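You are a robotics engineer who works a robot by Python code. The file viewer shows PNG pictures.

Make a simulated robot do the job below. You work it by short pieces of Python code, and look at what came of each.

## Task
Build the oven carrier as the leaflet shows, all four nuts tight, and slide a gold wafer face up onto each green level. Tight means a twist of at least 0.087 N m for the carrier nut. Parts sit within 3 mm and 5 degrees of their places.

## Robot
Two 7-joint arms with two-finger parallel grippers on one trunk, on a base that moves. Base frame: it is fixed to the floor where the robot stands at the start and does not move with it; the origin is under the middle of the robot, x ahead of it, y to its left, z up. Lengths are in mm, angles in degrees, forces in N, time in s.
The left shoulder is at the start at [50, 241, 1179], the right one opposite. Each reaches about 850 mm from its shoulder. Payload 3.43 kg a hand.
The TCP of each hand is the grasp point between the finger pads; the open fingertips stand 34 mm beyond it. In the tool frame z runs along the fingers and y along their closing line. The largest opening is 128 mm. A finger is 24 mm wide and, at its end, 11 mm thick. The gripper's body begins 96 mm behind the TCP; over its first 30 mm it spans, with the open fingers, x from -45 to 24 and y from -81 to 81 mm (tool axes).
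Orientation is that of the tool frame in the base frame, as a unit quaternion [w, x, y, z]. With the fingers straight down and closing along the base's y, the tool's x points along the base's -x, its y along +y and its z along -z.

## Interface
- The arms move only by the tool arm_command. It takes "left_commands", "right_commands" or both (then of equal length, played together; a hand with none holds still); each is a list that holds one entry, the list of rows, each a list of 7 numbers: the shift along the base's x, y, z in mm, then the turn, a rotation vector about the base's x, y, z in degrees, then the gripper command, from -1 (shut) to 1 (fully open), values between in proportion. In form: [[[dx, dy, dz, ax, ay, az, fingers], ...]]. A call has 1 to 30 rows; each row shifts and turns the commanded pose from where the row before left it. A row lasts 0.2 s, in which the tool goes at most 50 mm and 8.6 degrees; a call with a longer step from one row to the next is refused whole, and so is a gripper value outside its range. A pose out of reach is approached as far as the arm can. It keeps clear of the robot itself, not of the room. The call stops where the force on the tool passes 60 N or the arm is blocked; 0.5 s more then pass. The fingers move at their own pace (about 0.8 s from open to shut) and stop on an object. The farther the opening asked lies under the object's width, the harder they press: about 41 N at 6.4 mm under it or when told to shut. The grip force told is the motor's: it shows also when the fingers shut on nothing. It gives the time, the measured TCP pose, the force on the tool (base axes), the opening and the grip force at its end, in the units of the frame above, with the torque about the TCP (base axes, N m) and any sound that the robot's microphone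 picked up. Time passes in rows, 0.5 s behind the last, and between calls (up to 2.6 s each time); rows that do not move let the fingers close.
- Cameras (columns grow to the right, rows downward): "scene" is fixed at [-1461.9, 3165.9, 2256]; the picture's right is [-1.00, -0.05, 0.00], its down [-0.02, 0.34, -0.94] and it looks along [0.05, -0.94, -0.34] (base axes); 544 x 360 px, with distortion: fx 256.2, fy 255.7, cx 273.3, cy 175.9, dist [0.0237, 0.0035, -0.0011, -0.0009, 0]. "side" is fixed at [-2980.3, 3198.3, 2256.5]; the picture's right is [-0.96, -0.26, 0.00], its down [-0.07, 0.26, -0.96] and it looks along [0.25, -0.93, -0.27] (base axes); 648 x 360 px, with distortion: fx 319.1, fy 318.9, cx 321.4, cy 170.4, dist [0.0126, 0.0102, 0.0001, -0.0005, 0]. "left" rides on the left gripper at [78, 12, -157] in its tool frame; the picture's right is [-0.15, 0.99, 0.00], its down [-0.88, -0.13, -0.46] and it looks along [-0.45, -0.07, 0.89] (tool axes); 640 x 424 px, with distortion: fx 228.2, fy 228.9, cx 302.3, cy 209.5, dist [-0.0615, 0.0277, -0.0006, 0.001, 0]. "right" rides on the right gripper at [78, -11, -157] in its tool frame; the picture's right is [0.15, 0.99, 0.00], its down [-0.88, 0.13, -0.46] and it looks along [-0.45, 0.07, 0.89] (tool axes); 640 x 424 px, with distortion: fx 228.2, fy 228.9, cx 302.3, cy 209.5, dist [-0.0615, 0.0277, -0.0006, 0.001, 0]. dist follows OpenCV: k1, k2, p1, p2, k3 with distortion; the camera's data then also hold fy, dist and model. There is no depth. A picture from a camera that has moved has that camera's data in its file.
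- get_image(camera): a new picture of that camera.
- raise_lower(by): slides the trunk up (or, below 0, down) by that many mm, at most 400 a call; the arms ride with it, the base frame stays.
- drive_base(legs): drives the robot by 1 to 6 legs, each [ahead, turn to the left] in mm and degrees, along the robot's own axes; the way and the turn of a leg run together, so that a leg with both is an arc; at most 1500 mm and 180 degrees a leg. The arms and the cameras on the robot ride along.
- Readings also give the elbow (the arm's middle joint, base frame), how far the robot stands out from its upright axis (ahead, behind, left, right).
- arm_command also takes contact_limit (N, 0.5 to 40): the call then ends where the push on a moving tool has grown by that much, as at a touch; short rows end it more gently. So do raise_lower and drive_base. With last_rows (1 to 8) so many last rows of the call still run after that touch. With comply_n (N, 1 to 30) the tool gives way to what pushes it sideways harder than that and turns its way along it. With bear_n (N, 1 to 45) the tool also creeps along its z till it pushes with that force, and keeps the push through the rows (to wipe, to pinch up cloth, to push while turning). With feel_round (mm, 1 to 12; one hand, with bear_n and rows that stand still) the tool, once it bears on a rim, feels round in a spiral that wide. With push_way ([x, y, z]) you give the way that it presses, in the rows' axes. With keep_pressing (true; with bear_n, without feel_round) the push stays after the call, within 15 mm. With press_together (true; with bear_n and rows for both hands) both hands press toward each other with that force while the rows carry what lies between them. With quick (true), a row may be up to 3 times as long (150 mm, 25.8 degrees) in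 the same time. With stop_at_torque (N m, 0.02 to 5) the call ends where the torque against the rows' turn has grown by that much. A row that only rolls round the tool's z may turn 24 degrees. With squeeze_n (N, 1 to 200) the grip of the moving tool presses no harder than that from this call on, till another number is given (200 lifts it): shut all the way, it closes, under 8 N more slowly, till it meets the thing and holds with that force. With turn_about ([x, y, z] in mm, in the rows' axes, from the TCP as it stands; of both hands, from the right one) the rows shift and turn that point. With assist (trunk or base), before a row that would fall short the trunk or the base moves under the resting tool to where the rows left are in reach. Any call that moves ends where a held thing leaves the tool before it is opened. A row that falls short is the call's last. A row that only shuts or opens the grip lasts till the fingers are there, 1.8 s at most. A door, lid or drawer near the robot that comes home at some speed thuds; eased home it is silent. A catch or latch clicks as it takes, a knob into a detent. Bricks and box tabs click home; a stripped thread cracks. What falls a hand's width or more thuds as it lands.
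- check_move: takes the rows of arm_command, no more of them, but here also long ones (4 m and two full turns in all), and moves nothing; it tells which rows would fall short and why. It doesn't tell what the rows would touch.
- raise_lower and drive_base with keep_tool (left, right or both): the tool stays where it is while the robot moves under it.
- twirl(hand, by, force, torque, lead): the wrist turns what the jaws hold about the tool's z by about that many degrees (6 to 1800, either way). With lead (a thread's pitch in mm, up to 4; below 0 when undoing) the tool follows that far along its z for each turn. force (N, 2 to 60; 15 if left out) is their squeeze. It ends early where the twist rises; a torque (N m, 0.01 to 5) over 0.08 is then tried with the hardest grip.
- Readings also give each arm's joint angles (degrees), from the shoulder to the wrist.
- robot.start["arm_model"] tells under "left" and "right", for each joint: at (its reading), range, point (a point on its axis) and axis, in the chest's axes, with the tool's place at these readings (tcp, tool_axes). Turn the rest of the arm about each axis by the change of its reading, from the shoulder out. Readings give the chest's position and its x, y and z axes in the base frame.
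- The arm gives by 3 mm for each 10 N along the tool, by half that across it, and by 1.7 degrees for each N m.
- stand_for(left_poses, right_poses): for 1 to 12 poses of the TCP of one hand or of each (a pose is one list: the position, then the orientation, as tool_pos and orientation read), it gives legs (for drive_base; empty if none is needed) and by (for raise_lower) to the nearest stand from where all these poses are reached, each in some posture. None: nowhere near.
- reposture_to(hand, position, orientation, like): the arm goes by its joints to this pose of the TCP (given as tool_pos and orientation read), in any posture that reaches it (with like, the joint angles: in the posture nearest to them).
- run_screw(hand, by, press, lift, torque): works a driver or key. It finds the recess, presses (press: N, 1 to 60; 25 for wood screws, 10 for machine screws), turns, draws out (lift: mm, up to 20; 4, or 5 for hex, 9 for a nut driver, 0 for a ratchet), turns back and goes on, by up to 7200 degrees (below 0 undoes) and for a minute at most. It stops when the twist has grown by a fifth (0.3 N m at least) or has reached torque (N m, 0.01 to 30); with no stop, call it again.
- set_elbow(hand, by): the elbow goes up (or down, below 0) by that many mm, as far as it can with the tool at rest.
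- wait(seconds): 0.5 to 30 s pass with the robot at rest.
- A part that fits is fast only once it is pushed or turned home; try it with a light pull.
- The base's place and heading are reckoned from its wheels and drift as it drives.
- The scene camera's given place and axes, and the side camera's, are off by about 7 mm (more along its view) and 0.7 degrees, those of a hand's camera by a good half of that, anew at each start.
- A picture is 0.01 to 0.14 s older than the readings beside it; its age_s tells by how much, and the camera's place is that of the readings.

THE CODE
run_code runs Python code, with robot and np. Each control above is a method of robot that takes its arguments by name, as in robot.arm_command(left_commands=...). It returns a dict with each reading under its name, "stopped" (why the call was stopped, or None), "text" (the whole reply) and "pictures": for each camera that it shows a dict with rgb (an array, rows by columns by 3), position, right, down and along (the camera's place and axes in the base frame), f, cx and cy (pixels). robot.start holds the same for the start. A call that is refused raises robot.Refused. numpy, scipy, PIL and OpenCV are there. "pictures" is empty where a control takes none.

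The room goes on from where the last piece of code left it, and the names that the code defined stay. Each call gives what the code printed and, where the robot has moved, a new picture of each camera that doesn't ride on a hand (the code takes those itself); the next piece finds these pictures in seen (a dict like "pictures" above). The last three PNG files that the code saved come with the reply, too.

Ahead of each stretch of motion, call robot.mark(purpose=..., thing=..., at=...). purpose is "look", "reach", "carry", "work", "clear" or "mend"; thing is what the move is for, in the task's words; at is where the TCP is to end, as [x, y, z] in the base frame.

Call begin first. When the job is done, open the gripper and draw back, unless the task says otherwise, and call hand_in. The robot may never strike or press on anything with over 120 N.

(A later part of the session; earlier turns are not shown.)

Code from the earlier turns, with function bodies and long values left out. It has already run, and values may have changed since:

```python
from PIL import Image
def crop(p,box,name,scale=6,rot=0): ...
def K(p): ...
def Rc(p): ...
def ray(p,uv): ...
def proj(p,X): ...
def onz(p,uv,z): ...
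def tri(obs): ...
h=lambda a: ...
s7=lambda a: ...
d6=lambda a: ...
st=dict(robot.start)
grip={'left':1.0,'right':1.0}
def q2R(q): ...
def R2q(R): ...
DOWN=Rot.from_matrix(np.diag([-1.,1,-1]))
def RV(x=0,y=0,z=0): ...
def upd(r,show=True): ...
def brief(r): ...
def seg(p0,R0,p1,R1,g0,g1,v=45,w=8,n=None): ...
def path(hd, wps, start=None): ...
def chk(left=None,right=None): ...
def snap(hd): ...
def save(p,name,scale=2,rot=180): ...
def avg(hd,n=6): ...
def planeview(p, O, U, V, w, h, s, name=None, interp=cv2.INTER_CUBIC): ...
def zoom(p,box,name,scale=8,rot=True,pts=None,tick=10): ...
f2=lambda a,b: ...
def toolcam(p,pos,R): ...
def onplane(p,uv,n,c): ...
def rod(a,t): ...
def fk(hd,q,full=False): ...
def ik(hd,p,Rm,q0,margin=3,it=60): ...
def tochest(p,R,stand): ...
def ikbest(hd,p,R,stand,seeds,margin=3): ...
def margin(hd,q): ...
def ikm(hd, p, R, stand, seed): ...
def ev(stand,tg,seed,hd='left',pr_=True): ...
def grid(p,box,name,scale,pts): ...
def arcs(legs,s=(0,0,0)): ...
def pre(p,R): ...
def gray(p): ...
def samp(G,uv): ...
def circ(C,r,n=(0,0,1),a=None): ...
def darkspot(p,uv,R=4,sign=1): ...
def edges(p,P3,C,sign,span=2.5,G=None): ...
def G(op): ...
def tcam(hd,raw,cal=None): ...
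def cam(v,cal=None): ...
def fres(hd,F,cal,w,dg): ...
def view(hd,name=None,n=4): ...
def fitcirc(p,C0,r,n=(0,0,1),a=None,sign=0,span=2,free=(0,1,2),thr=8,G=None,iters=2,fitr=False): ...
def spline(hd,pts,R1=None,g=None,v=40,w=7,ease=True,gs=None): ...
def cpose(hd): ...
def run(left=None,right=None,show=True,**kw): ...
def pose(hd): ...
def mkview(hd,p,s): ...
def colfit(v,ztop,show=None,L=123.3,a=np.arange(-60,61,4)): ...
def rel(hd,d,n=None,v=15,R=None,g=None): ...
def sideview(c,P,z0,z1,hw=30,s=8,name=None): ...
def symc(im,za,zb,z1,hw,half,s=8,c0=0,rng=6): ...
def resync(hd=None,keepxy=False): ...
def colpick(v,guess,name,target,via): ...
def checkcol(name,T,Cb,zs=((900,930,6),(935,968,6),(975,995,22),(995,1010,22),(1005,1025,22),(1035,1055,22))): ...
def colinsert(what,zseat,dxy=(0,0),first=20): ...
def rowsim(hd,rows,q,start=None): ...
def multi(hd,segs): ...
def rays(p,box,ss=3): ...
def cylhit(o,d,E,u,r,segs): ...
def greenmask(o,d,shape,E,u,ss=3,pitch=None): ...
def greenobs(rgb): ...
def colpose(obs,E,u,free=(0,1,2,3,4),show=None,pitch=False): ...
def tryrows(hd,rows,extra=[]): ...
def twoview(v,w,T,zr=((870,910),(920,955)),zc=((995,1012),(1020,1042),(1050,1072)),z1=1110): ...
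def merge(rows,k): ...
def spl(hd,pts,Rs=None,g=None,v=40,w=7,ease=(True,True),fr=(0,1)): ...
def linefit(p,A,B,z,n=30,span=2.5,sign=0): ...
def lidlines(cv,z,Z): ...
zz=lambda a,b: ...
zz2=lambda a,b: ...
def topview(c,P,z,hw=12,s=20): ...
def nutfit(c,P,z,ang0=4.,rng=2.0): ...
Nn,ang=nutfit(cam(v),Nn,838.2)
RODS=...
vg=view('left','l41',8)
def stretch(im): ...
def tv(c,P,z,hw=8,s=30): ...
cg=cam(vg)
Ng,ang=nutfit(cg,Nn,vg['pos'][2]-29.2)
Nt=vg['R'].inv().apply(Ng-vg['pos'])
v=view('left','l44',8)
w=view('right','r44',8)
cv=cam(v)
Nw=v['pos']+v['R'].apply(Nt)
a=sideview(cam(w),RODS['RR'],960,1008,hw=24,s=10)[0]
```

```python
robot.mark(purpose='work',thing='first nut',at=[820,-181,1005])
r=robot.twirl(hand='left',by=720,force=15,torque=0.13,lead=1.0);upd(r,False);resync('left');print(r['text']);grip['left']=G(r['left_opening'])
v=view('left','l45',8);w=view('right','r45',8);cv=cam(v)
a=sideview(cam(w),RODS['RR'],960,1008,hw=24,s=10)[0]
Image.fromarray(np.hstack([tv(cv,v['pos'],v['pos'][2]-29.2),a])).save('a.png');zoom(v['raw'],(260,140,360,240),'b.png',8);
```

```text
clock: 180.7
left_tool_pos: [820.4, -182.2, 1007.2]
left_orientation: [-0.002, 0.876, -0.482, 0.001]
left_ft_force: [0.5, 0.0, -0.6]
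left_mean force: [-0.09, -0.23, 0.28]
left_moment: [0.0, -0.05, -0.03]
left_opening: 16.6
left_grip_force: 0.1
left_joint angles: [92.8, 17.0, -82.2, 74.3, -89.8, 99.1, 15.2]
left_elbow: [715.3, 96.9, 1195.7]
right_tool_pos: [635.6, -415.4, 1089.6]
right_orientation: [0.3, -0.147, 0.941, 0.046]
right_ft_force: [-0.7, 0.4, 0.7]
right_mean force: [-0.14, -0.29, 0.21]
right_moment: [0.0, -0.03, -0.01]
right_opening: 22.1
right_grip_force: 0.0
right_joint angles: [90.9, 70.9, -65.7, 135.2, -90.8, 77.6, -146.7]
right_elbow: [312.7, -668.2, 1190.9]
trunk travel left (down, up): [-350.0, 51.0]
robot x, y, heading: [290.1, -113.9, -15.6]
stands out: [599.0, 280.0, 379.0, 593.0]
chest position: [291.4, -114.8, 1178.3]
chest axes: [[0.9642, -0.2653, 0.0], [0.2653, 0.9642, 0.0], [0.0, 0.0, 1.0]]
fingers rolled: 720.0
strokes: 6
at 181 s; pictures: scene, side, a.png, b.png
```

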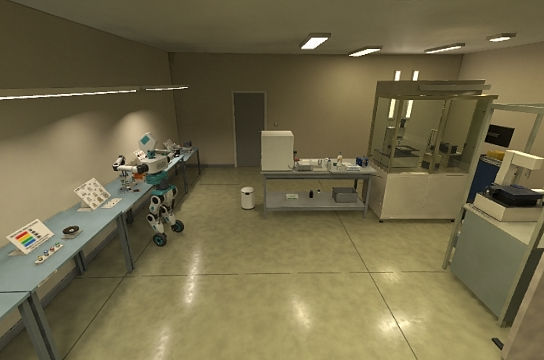

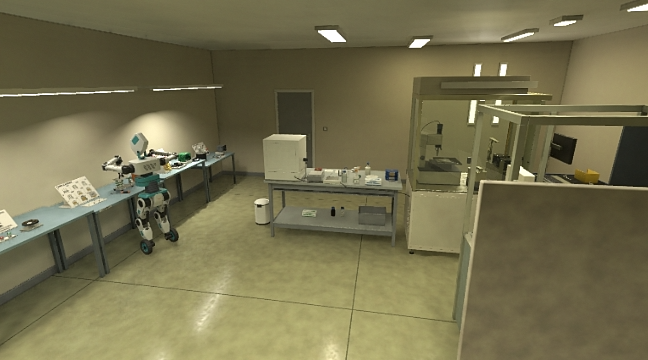

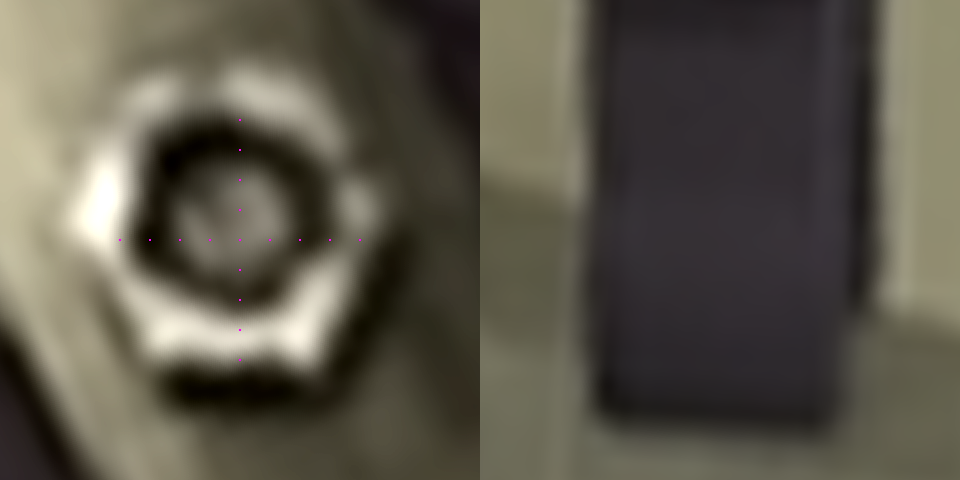

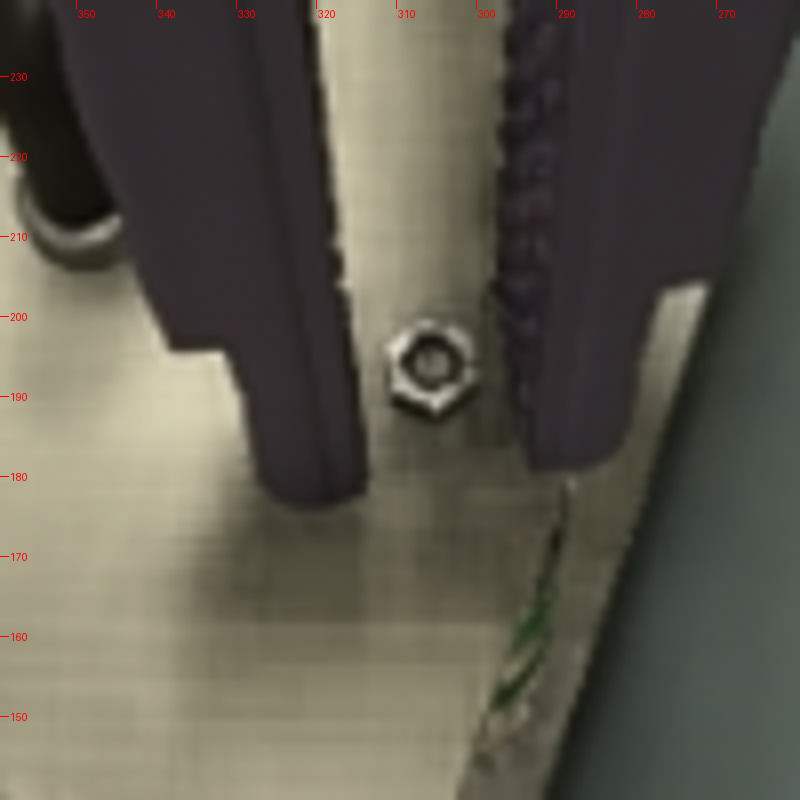

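```python
tx_=pose('left')[1].apply([1,0,0])
run([[*map(float,-tx_[:2]*0.9),0.7,0,0,0,grip['left']]])
v=view('left','l46',8);print(v['R'].inv().apply(nutfit(cam(v),v['pos'],977.7)[0]-v['pos']))
r=robot.twirl(hand='left',by=1560,force=15,torque=0.13,lead=0.55);upd(r,False);resync('left');grip['left']=G(r['left_opening'])
def tail(r): print([l for l in r['text'].split('\n') if not l.startswith(('right','trunk','robot x','stands','chest','left_elb'))])
tail(r)
v=view('left','l47',8);w=view('right','r47',8);cv=cam(v)
a=sideview(cam(w),RODS['RR'],960,1008,hw=24,s=10)[0]
Image.fromarray(np.hstack([tv(cv,v['pos'],975.5),a])).save('a.png');zoom(v['raw'],(260,140,360,240),'b.png',8);
```

```text
t 181.2 stopped: None
  left [818.8, -182.1, 1007.3] err [-1.12 -0.66 -0.6 ] [0. 0. 0.] F [0.2, 0.3, -0.2] M [0.02, 0.01, 0.02] op 16.6 gf 0.0
[-0.12 -0.42 29.6 ]
['clock: 250.6', 'left_tool_pos: [820.5, -182.1, 1006.5]', 'left_orientation: [-0.001, 0.331, 0.943, -0.002]', 'left_ft_force: [0.9, 0.4, 0.6]', 'left_mean force: [-0.03, -0.11, -0.02]', 'left_moment: [-0.03, 0.01, -0.03]', 'left_opening: 16.8', 'left_grip_force: 0.0', 'left_joint angles: [92.3, 17.2, -81.4, 74.4, -90.1, 99.4, -146.0]', 'fingers rolled: 1240.0', 'strokes: 8']
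at 251 s; pictures: scene, side, a.png, b.png
```

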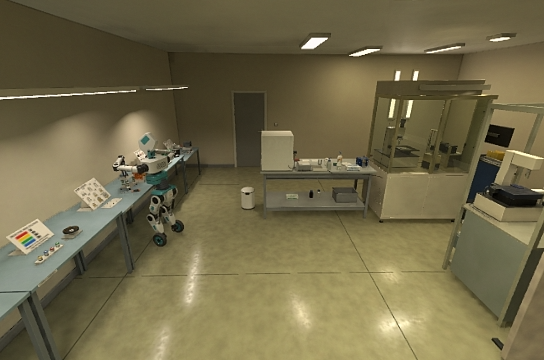

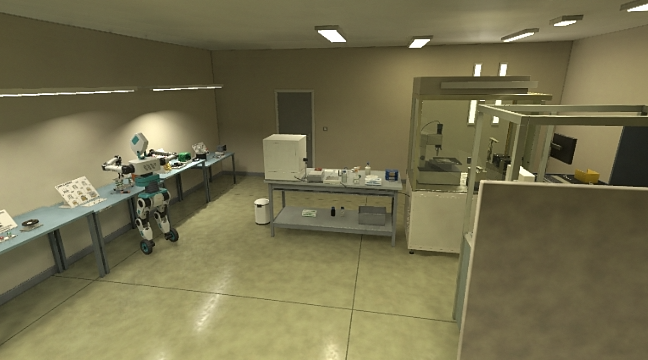

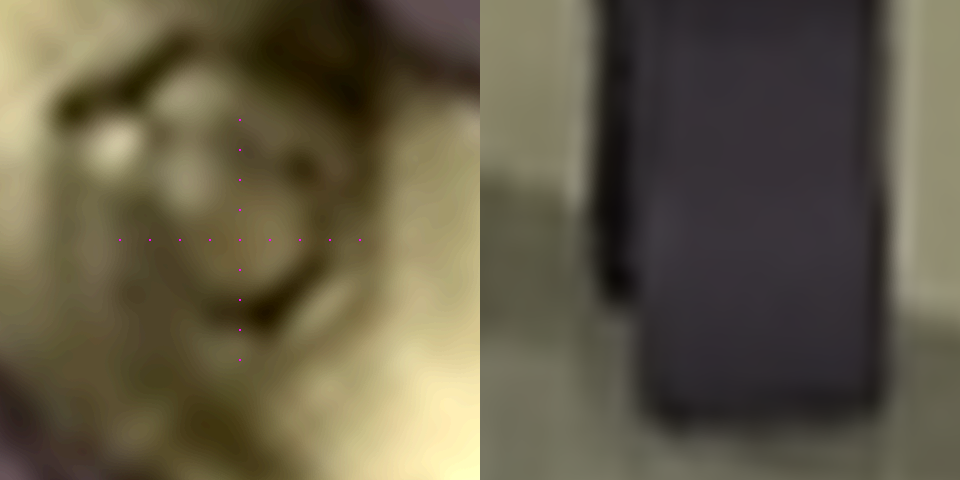

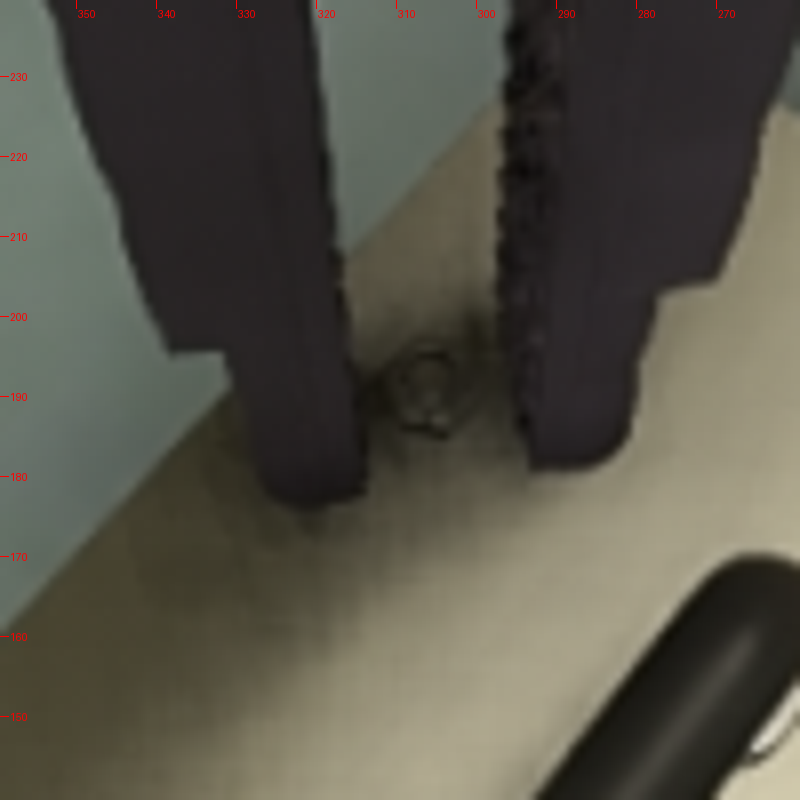

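```python
print(r['text']);print(r.keys(),r['stopped'])
```

```text
clock: 250.6
left_tool_pos: [820.5, -182.1, 1006.5]
left_orientation: [-0.001, 0.331, 0.943, -0.002]
left_ft_force: [0.9, 0.4, 0.6]
left_mean force: [-0.03, -0.11, -0.02]
left_moment: [-0.03, 0.01, -0.03]
left_opening: 16.8
left_grip_force: 0.0
left_joint angles: [92.3, 17.2, -81.4, 74.4, -90.1, 99.4, -146.0]
left_elbow: [715.0, 93.7, 1195.8]
right_tool_pos: [635.6, -415.4, 1089.6]
right_orientation: [0.3, -0.147, 0.941, 0.046]
right_ft_force: [-0.1, 0.8, 0.1]
right_mean force: [0.06, -0.05, -0.04]
right_moment: [0.02, 0.01, 0.01]
right_opening: 22.1
right_grip_force: 0.0
right_joint angles: [90.9, 70.9, -65.7, 135.2, -90.8, 77.6, -146.7]
right_elbow: [312.7, -668.2, 1190.9]
trunk travel left (down, up): [-350.0, 51.0]
robot x, y, heading: [290.1, -113.9, -15.6]
stands out: [576.0, 280.0, 381.0, 593.0]
chest position: [291.4, -114.8, 1178.3]
chest axes: [[0.9642, -0.2653, 0.0], [0.2653, 0.9642, 0.0], [0.0, 0.0, 1.0]]
fingers rolled: 1240.0
strokes: 8
dict_keys(['stopped', 'text', 'clock', 'left_tool_pos', 'left_orientation', 'left_ft_force', 'left_mean force', 'left_moment', 'left_opening', 'left_grip_force', 'left_joint angles', 'left_elbow', 'right_tool_pos', 'right_orientation', 'right_ft_force', 'right_mean force', 'right_moment', 'right_opening', 'right_grip_force', 'right_joint angles', 'right_elbow', 'trunk travel left (down, up)', 'robot x, y, heading', 'stands out', 'chest position', 'chest axes', 'fingers rolled', 'strokes', 'pictures']) None
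at 251 s; pictures: none, as the robot has not moved
```

```python
run([[0,0,-0.7,0,0,0,grip['left']]])
r=robot.twirl(hand='left',by=600,force=15,torque=0.13,lead=0.4);upd(r,False);resync('left');grip['left']=G(r['left_opening'])
tail(r)
v=view('left','l48',8);w=view('right','r48',8);cv=cam(v)
a=sideview(cam(w),RODS['RR'],960,1008,hw=24,s=10)[0]
Image.fromarray(np.hstack([tv(cv,v['pos'],975.5),a])).save('a.png');zoom(v['raw'],(260,140,360,240),'b.png',8);
```

```text
t 251.0 stopped: None
  left [820.8, -183.0, 1007.5] err [ 0.3 -0.9  1.7] [-0.04 -0.11  0.  ] F [-0.5, -0.3, 0.6] M [0.03, -0.01, -0.03] op 16.8 gf 0.0
['clock: 283.0', 'left_tool_pos: [819.8, -182.5, 1007.6]', 'left_orientation: [0.004, -0.62, 0.784, 0.002]', 'left_ft_force: [0.4, -1.4, -0.9]', 'left_mean force: [-0.3, -0.17, 0.09]', 'left_moment: [-0.01, -0.04, -0.01]', 'left_opening: 17.1', 'left_grip_force: 0.1', 'left_joint angles: [92.4, 16.8, -81.4, 74.2, -90.5, 99.9, -30.5]', 'fingers rolled: 123.0', 'strokes: 4', 'stopped: the twist at the wrist rose to the torque asked for']
at 283 s; pictures: scene, side, a.png, b.png
```

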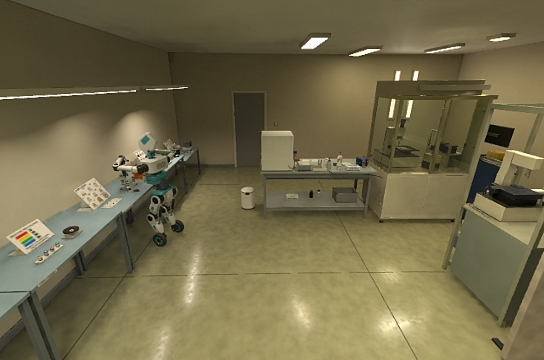

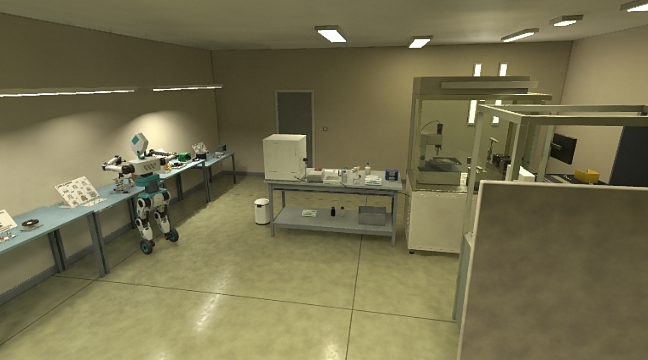

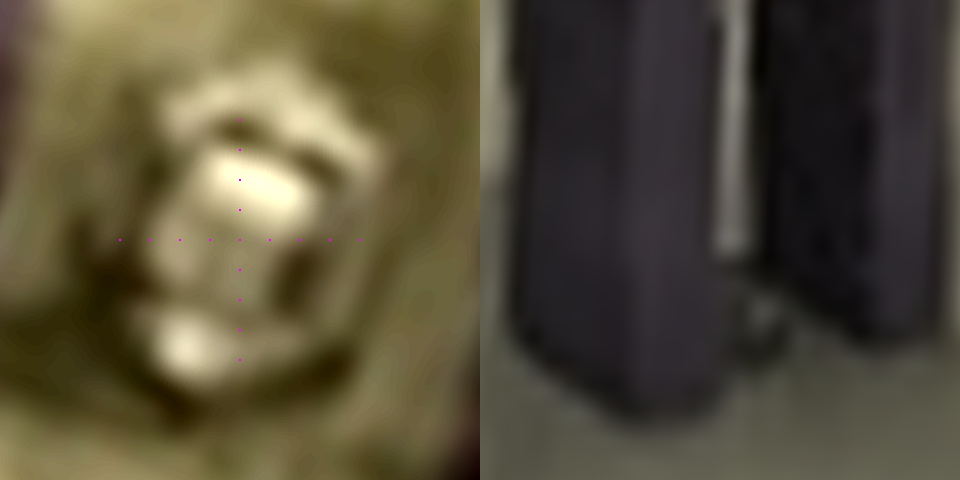

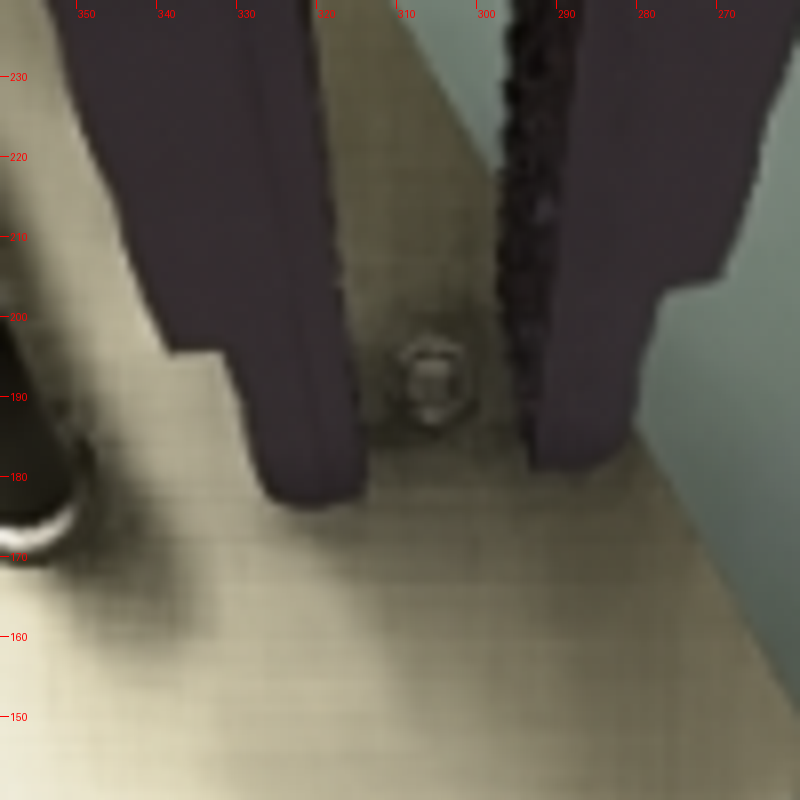

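```python
NUTS=[[643,267],[637.2,336.7],[631.5,406.5],[625.6,476.2]]
def tonut(k,name,nxt):
    p0,R0=pose('left');P=np.array([*NUTS[k],882.]);g=G(20);best=None
    for via in([p0+[0,14,48],[800 if p0[0]>770 else 735,10,1040],[715,200,965],P+[5,-6,22],P],[p0+[0,14,48],[800,10,1035],[740,220,945],P+[5,-6,22],P]):
        rows=multi('left',[lambda:[[0,0,8,0,0,0,g],[0,0,20,0,0,0,g]],lambda:spl('left',via,RV(z=124)*DOWN,g,v=44,ease=(False,True),fr=(.15,.9))])
        hov=RODS[nxt]+[0,0,40]
        tx=tryrows('left',rows,[[0,0,-15,0,0,0,0],[0,0,40,0,0,0,0],[*(np.array([735,170,975])-P-[0,0,25]),0,0,0,0],[40,-180,65,0,0,0,0],[*(hov-[775,-10,1040]),0,0,0,0]]);print(len(rows),tx[:150])
        if 'every row' in tx: break
    robot.mark(purpose='reach',thing='next nut',at=[*NUTS[k],867.3]);run(rows);print(st['left_joint angles'])
    return view('left',name,8)
v=tonut(1,'l49','FL');w=view('right','r49',12)
Nn,ang=nutfit(cam(v),NUTS[1],838.2);print(Nn,ang)
Image.fromarray(np.hstack([tv(cam(v),Nn,838.2)]+[sideview(cam(w),RODS[k],958,990,hw=16,s=15)[0] for k in('RR','RL')])).save('a.png')
```

```text
18 every row is in reach
t 287.1 stopped: None
  left [638.9, 336.1, 881.7] err [ 1.7 -0.6 -0.3] [-0.35  0.32 -0.1 ] F [0.4, -0.1, 0.4] M [0.02, 0.01, 0.0] op 19.6 gf 0.1
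[80.3, 117.9, -95.8, 120.9, -93.2, 75.4, -37.6]
[638.1 336.1 838.2] 6.0
at 287 s; pictures: scene, side, a.png
```

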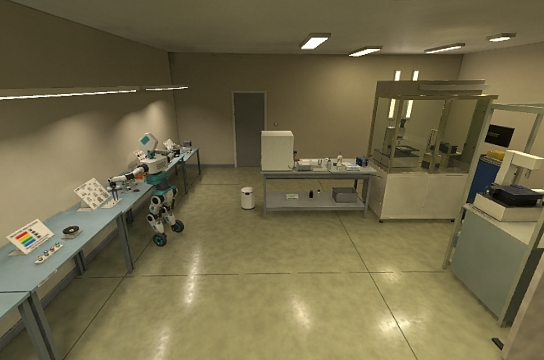

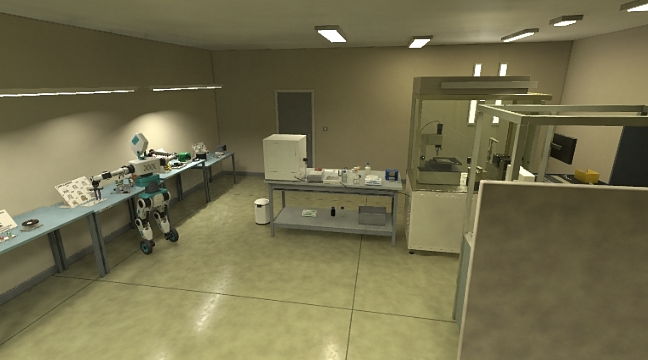

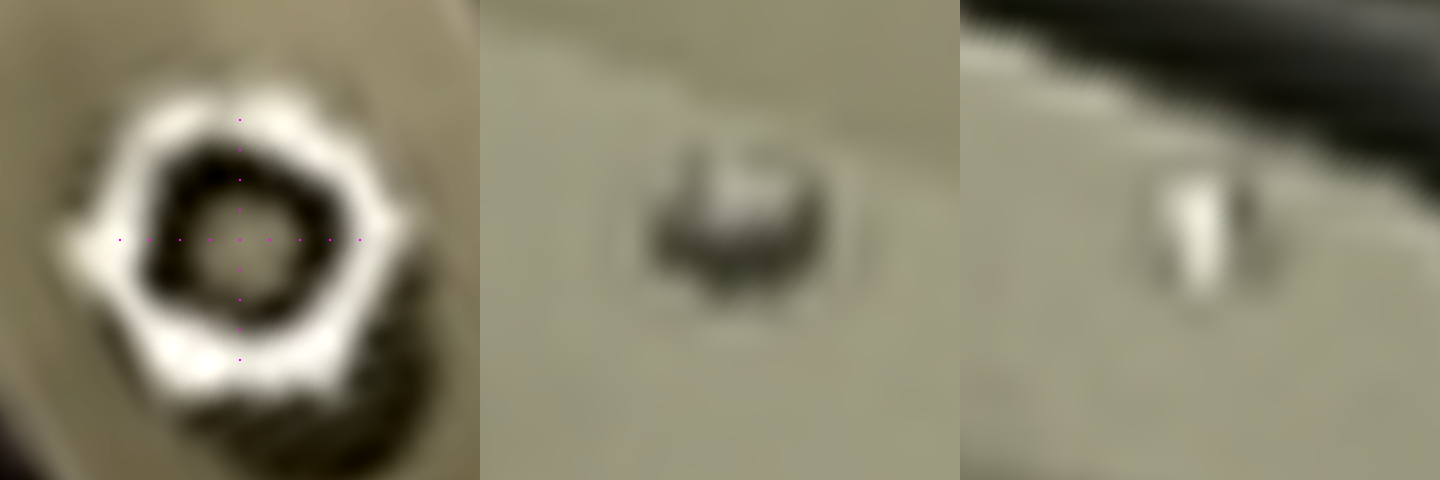

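```python
def nutpick(v,k,rod,name,via):
    Nn,ang=nutfit(cam(v),NUTS[k],838.2);d=Nn-v['pos'];d[2]=867.9-(v['pos'][2]+pose('left')[0][2])/2;print(Nn,ang,d)
    run(rel('left',d,n=3))
    v=view('left',name+'a',8);Nn,ang=nutfit(cam(v),v['pos'],v['pos'][2]-29.6);o=Nn-v['pos'];print('in tool',v['R'].inv().apply(o),ang)
    if np.hypot(o[0],o[1])>2: return None
    run(([[float(o[0]),float(o[1]),0,0,0,0,G(20)]] if np.hypot(o[0],o[1])>.35 else [])+[[0,0,0,0,0,0,-1]])
    vg=view('left',name+'g',8);Ng,ang=nutfit(cam(vg),vg['pos'],vg['pos'][2]-29.6);Nt=vg['R'].inv().apply(Ng-vg['pos']);print('gripped',Nt,ang,st['left_opening'])
    p0,R0=pose('left');hov=RODS[rod]-R0.apply([14,0,0]);hov[2]=1018
    for vv in via:
        rows=multi('left',[lambda:[[0,0,3,0,0,0,-1],[0,0,7,0,0,0,-1]],lambda:spl('left',[p0+[3,-4,35]]+vv+[hov],None,-1,v=40,ease=(False,True))])
        tx=tryrows('left',rows,[[8,-12,-15,0,0,0,-1],[0,0,0,0,0,-150,-1]]);print(len(rows),tx[:200])
        if 'every row' in tx: break
    else: return None
    if not 7<st['left_opening']<10: return None
    robot.mark(purpose='carry',thing='nut',at=hov.tolist());run(rows);print(st['left_joint angles'])
    return Nt
def nutlook(rod,Nt,name):
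    v=view('left','l'+name,12);w=view('right','r'+name,12);cv=cam(v);Nw=v['pos']+v['R'].apply(Nt);print('nut',Nw,'rod guess',RODS[rod])
    a,U=sideview(cam(w),RODS[rod],960,1008,hw=30,s=10);a=a.copy();a[::12,300]=[255,0,255];print('U',U)
    Image.fromarray(np.hstack([tv(cv,RODS[rod],977.7),tv(cv,Nw,Nw[2]),a])).save('a.png');return v,w,Nw
Nt=nutpick(v,1,'FL','l50',[[[715,220,965],[722,30,1032]],[[740,220,950],[735,30,1030]]])
if Nt is not None: v,w,Nw=nutlook('FL',Nt,'51');zoom(v['raw'],(200,60,380,240),'b.png',5);
```

```text
[638.1 336.1 838.2] 6.0 [ -0.8   -0.   -13.95]
t 288.1 stopped: None
  left [636.0, 337.0, 867.5] err [-0.4   0.3  -0.55] [-0.35  0.32 -0.1 ] F [-0.1, -0.5, 0.4] M [-0.03, 0.01, 0.03] op 19.6 gf 0.0
in tool [ 0.44 -0.62 29.6 ] 6.0
t 289.0 stopped: None
  left [637.8, 336.7, 868.4] err [0.8  0.2  0.35] [-0.35  0.32 -0.1 ] F [0.0, 0.3, 0.1] M [0.01, 0.02, -0.02] op 9.2 gf 41.0
gripped [-0.39 -0.1  29.6 ] 6.0 9.2
16 every row is in reach
t 292.7 stopped: None
  left [718.2, -54.2, 1017.7] err [ 0.63 -1.21 -0.3 ] [-0.05 -0.1   0.05] F [-0.9, -0.3, -0.4] M [-0.01, -0.01, -0.03] op 9.1 gf 40.8
[94.4, 44.9, -80.3, 115.5, -81.6, 100.1, 31.0]
nut [718.11 -53.85 988.1 ] rod guess [725.4 -64.6 977.7]
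U [ 0.87 -0.49  0.  ]
at 293 s; pictures: scene, side, a.png, b.png
```

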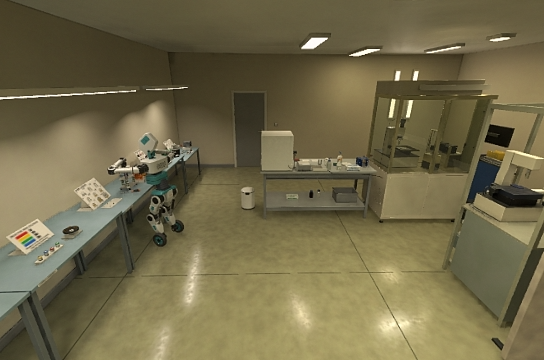

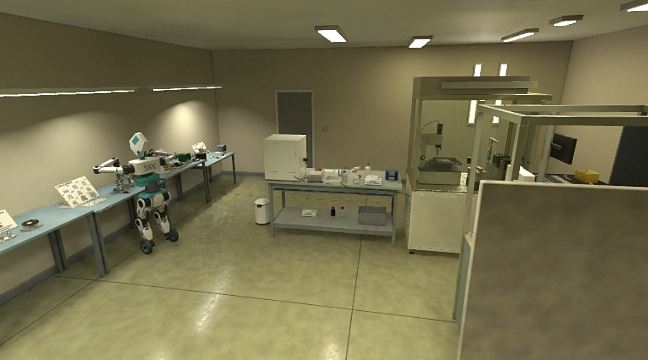

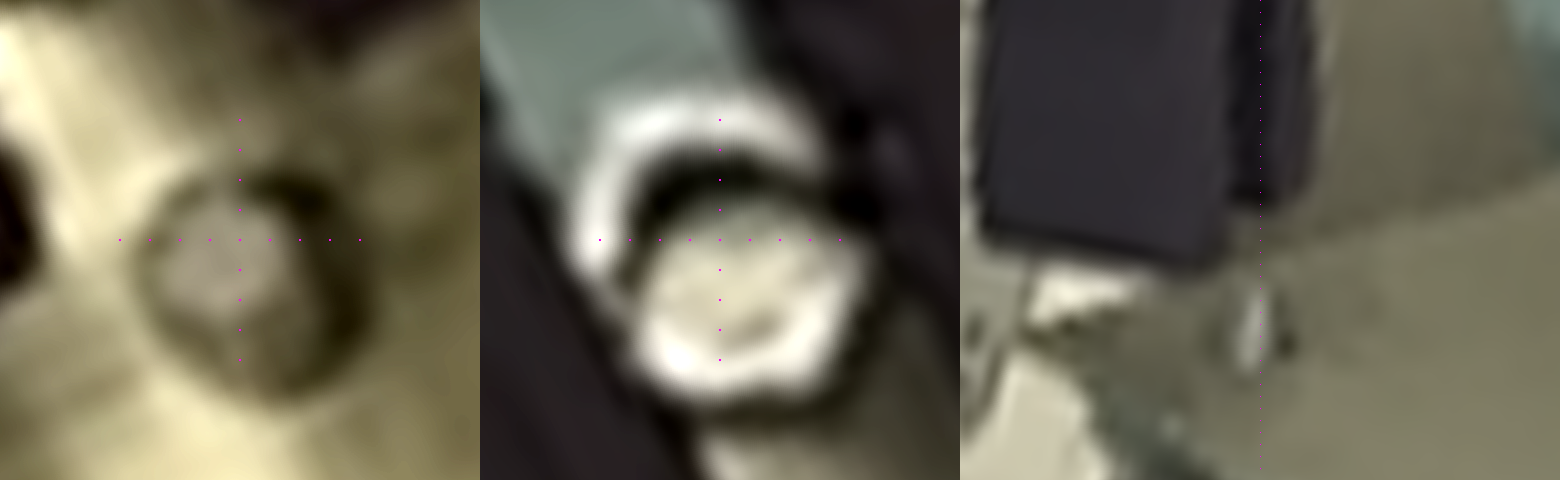

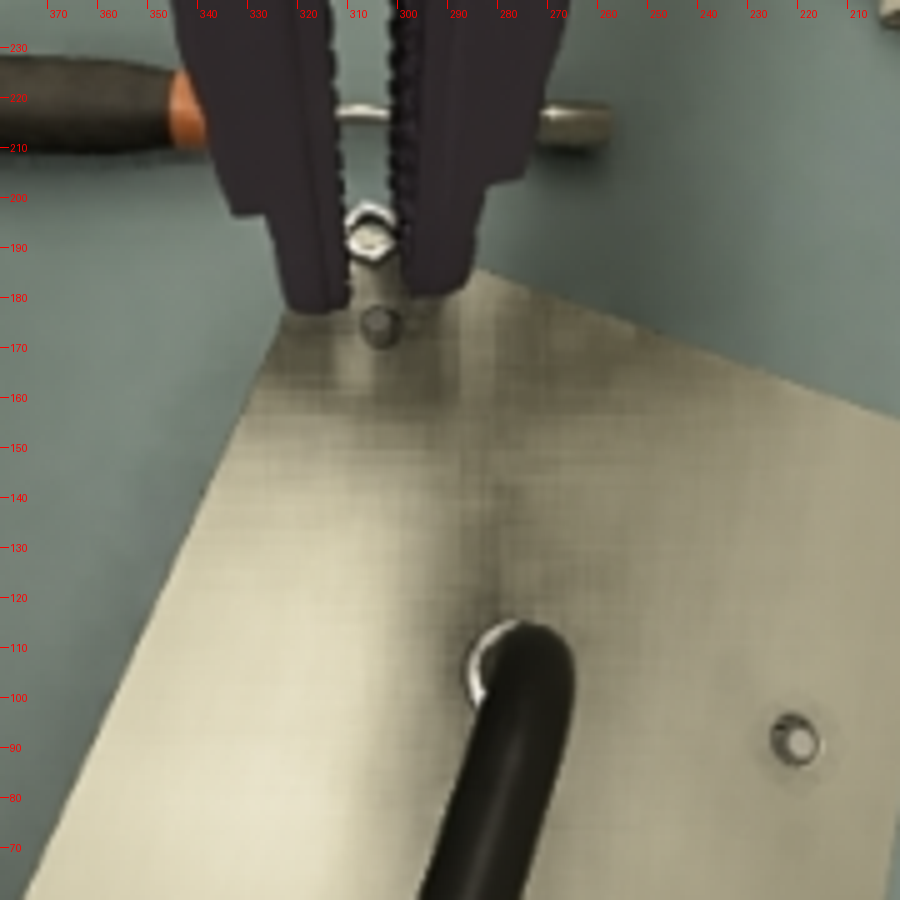

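```python
def nutplace(rod,d,Nt,name):
    p0,_=pose('left');robot.mark(purpose='carry',thing='nut onto its rod',at=[float(p0[0]+d[0]),float(p0[1]+d[1]),1008])
    run(rel('left',[d[0],d[1],-2.5],n=3))
    r=run([[0,0,-1.4,0,0,0,-1]]*8,contact_limit=2.5)
    v=view('left','l'+name,8);w=view('right','r'+name,8);cv=cam(v);Nw=v['pos']+v['R'].apply(Nt);print(Nw)
    a=sideview(cam(w),RODS[rod],960,1008,hw=30,s=10)[0]
    Image.fromarray(np.hstack([tv(cv,Nw,Nw[2]),a])).save('a.png');return v,w
v,w=nutplace('FL',[6.7,-11.3],Nt,'52')
```

```text
t 293.7 stopped: None
  left [726.0, -65.0, 1014.4] err [ 1.73 -0.71 -1.1 ] [-0.05 -0.1  -0.05] F [0.9, -0.4, -1.0] M [0.01, 0.02, 0.02] op 9.1 gf 40.8
t 295.3 stopped: stopped in row 6 (left hand): the force on the tool changed by as much as was asked; the commanded pose now lies on the row's line, as far along as the tool got
  left [726.0, -63.4, 1009.2] err [1.73 0.89 4.9 ] [-0.   -0.    0.05] F [0.3, 0.3, 0.0] M [-0.03, -0.05, 0.01] op 9.1 gf 41.5
   ["stopped in row 6 (left hand): the force on the tool changed by as much as was asked; the commanded pose now lies on the row's line, as far along as the tool got"]
[725.86 -63.02 979.6 ]
at 295 s; pictures: scene, side, a.png
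```

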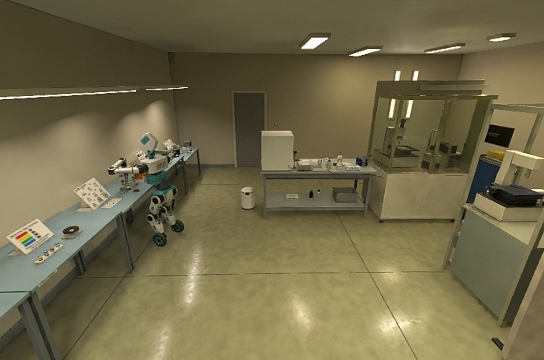

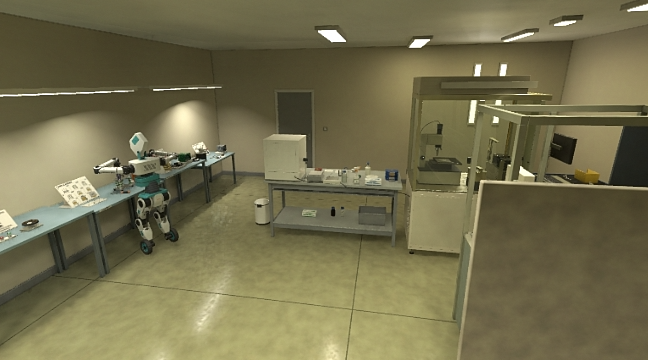

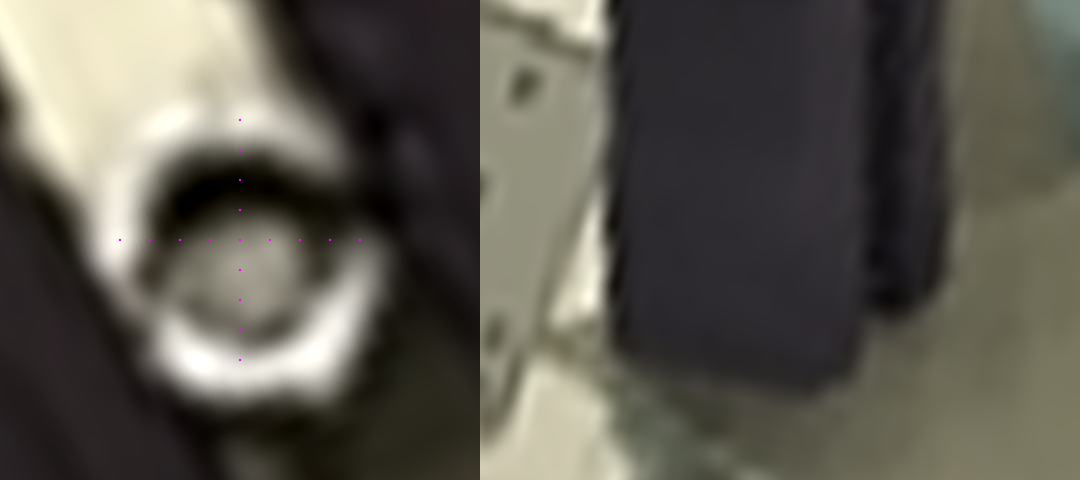

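```python
def tw(rod,by,lead,name):
    robot.mark(purpose='work',thing='nut on the '+{'FL':'front left','FR':'front right','RL':'rear left','RR':'rear right'}[rod]+' rod',at=[float(RODS[rod][0]),float(RODS[rod][1]),1005])
    r=robot.twirl(hand='left',by=by,force=15,torque=0.13,lead=lead);upd(r,False);resync('left');grip['left']=G(r['left_opening']);tail(r)
    v=view('left','l'+name,8);w=view('right','r'+name,8);cv=cam(v);tx=v['R'].apply([1,0,0]);print('yaw',np.degrees(np.arctan2(-tx[1],-tx[0])))
    a=sideview(cam(w),RODS[rod],960,1008,hw=30,s=10)[0]
    Image.fromarray(np.hstack([tv(cv,v['pos'],975.5),a])).save('a.png');zoom(v['raw'],(270,160,340,220),'b.png',8)
    return r,v,w
r,v,w=tw('FL',1800,0.8,'53')
```

```text
['clock: 359.4', 'left_tool_pos: [724.7, -64.3, 1008.1]', 'left_orientation: [-0.004, 0.119, 0.993, 0.002]', 'left_ft_force: [-1.0, 0.0, -0.1]', 'left_mean force: [-0.02, 0.0, 0.1]', 'left_moment: [0.0, -0.03, 0.03]', 'left_opening: 17.4', 'left_grip_force: 0.1', 'left_joint angles: [79.0, 39.1, -63.9, 112.9, -90.1, 111.0, -106.4]', 'fingers rolled: 1037.0', 'strokes: 8']
yaw -13.666616512154539
at 359 s; pictures: scene, side, a.png, b.png
```

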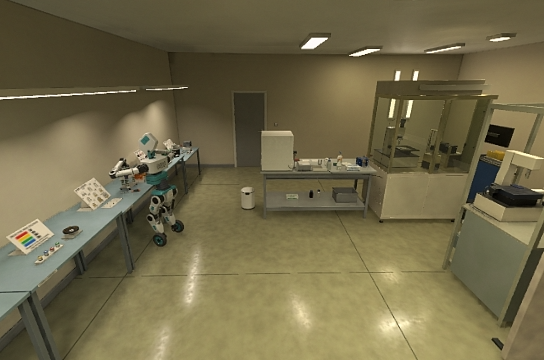

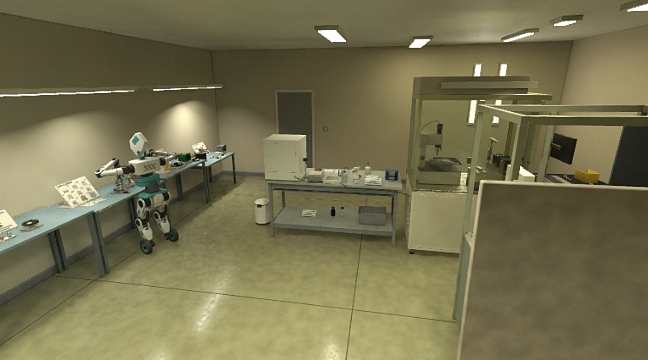

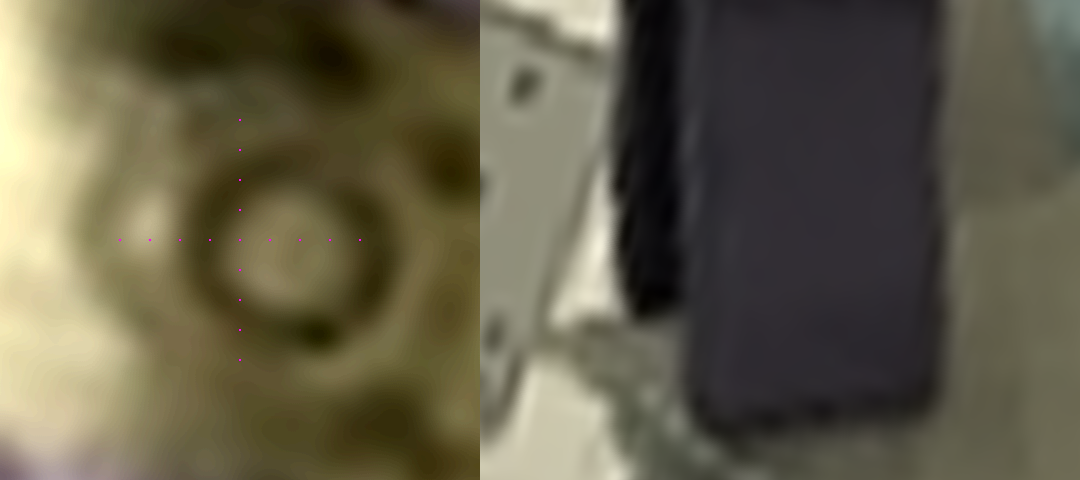

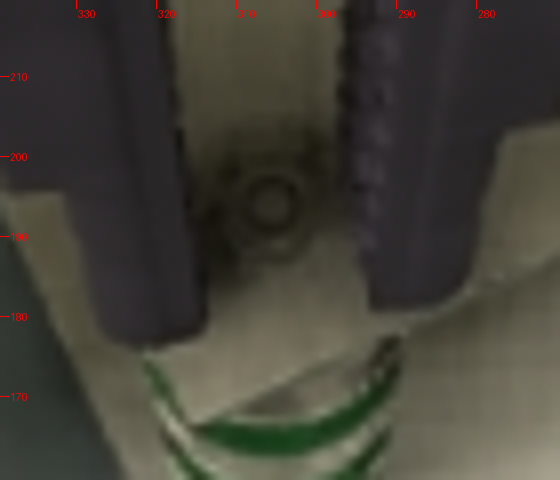

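```python
run([[0.6,-0.1,0,0,0,0,grip['left']]])
r,v,w=tw('FL',1500,0.6,'54')
```

```text
t 360.0 stopped: None
  left [724.9, -64.7, 1008.2] err [-0.4 -0.3  0.1] [0. 0. 0.] F [0.5, -0.4, -0.9] M [0.01, 0.01, 0.0] op 17.4 gf 0.0
['clock: 406.3', 'left_tool_pos: [724.2, -65.3, 1008.2]', 'left_orientation: [-0.005, -0.352, 0.936, -0.001]', 'left_ft_force: [0.0, -1.5, -0.1]', 'left_mean force: [0.12, 0.06, 0.1]', 'left_moment: [-0.01, -0.02, 0.03]', 'left_opening: 18.1', 'left_grip_force: 0.1', 'left_joint angles: [78.5, 39.3, -63.5, 113.0, -90.3, 110.8, -51.8]', 'fingers rolled: 300.0', 'strokes: 6', 'stopped: the twist at the wrist rose to the torque asked for']
yaw 41.21986102554621
at 406 s; pictures: scene, side, a.png, b.png
```

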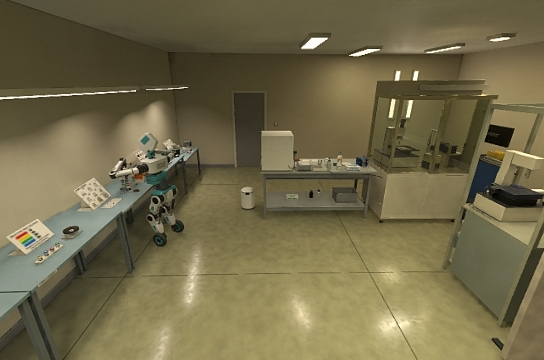

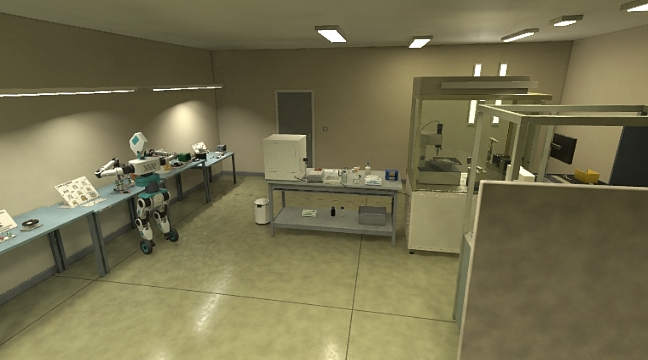

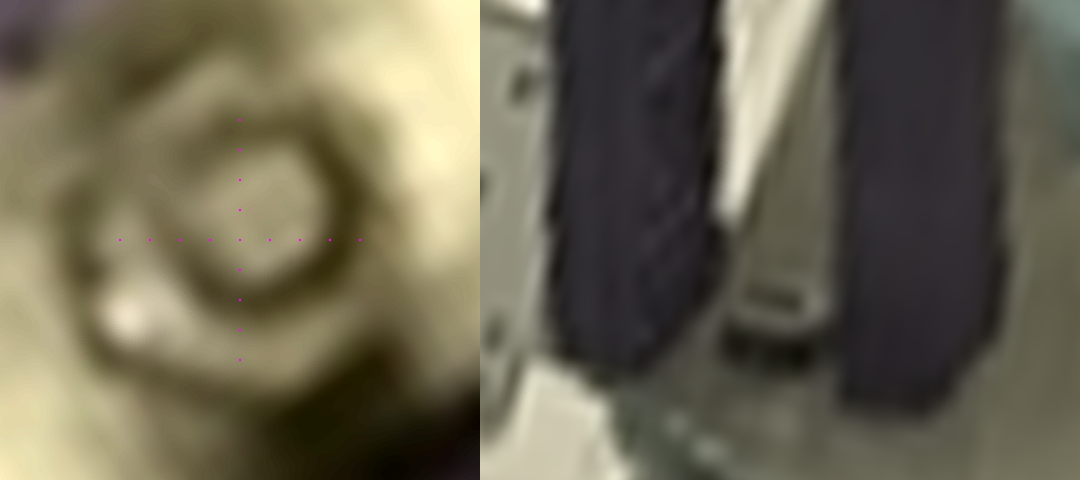

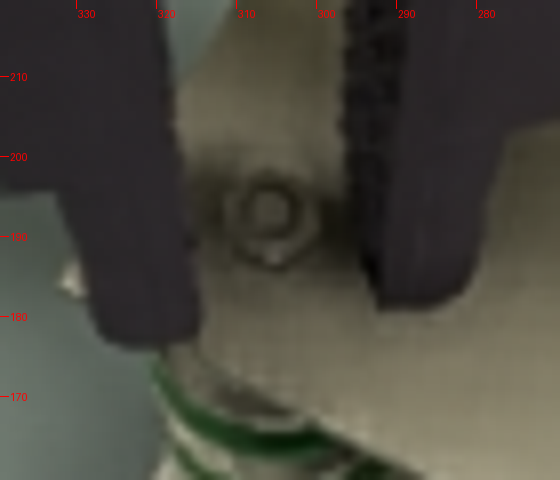

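```python
v=tonut(2,'l55','RL');w=view('right','r55',12)
Image.fromarray(np.hstack([sideview(cam(w),RODS[k],958,990,hw=16,s=12)[0] for k in('FL','RR','RL','FR')])).save('c.png')
Nt=nutpick(v,2,'RL','l56',[[[725,240,965],[800,20,1032]],[[750,250,945],[805,30,1030]],[[700,250,975],[790,20,1035]]])
if Nt is not None: v,w,Nw=nutlook('RL',Nt,'57');zoom(v['raw'],(230,0,420,240),'b.png',4);
```

```text
19 every row is in reach
t 410.6 stopped: None
  left [632.3, 407.7, 882.3] err [0.8 1.2 0.3] [-0.15  0.21 -0.05] F [0.7, -0.3, 0.2] M [0.04, 0.02, 0.0] op 19.4 gf 0.1
[80.9, 121.0, -95.7, 109.9, -90.1, 75.9, -52.0]
[631.6 406.3 838.2] 6.0 [ -0.7   -1.4  -14.25]
t 411.4 stopped: None
  left [631.0, 406.2, 867.5] err [ 0.2   1.1  -0.25] [-0.05  0.15 -0.05] F [0.3, -0.3, 0.0] M [-0.04, 0.02, -0.01] op 19.4 gf 0.0
in tool [-0.5  -0.91 29.6 ] 6.0
t 412.3 stopped: None
  left [632.6, 406.0, 868.1] err [ 1.4  -0.    0.35] [-0.05  0.15 -0.05] F [-1.1, -0.3, 0.3] M [-0.04, -0.04, -0.02] op 9.1 gf 41.3
gripped [-0.11 -0.05 29.6 ] 10.0 9.1
19 every row is in reach
t 416.6 stopped: None
  left [808.8, -85.8, 1016.4] err [ 2.13  0.89 -1.6 ] [-0.05  0.15 -0.05] F [-0.2, 0.1, 0.0] M [-0.01, 0.0, 0.02] op 9.1 gf 41.1
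[93.4, 34.8, -80.8, 91.6, -86.7, 101.1, 16.7]
nut [808.7 -85.7 986.8] rod guess [814.5 -98.3 977.7]
U [ 0.76 -0.65  0.  ]
at 417 s; pictures: scene, side, c.png, a.png, b.png
```

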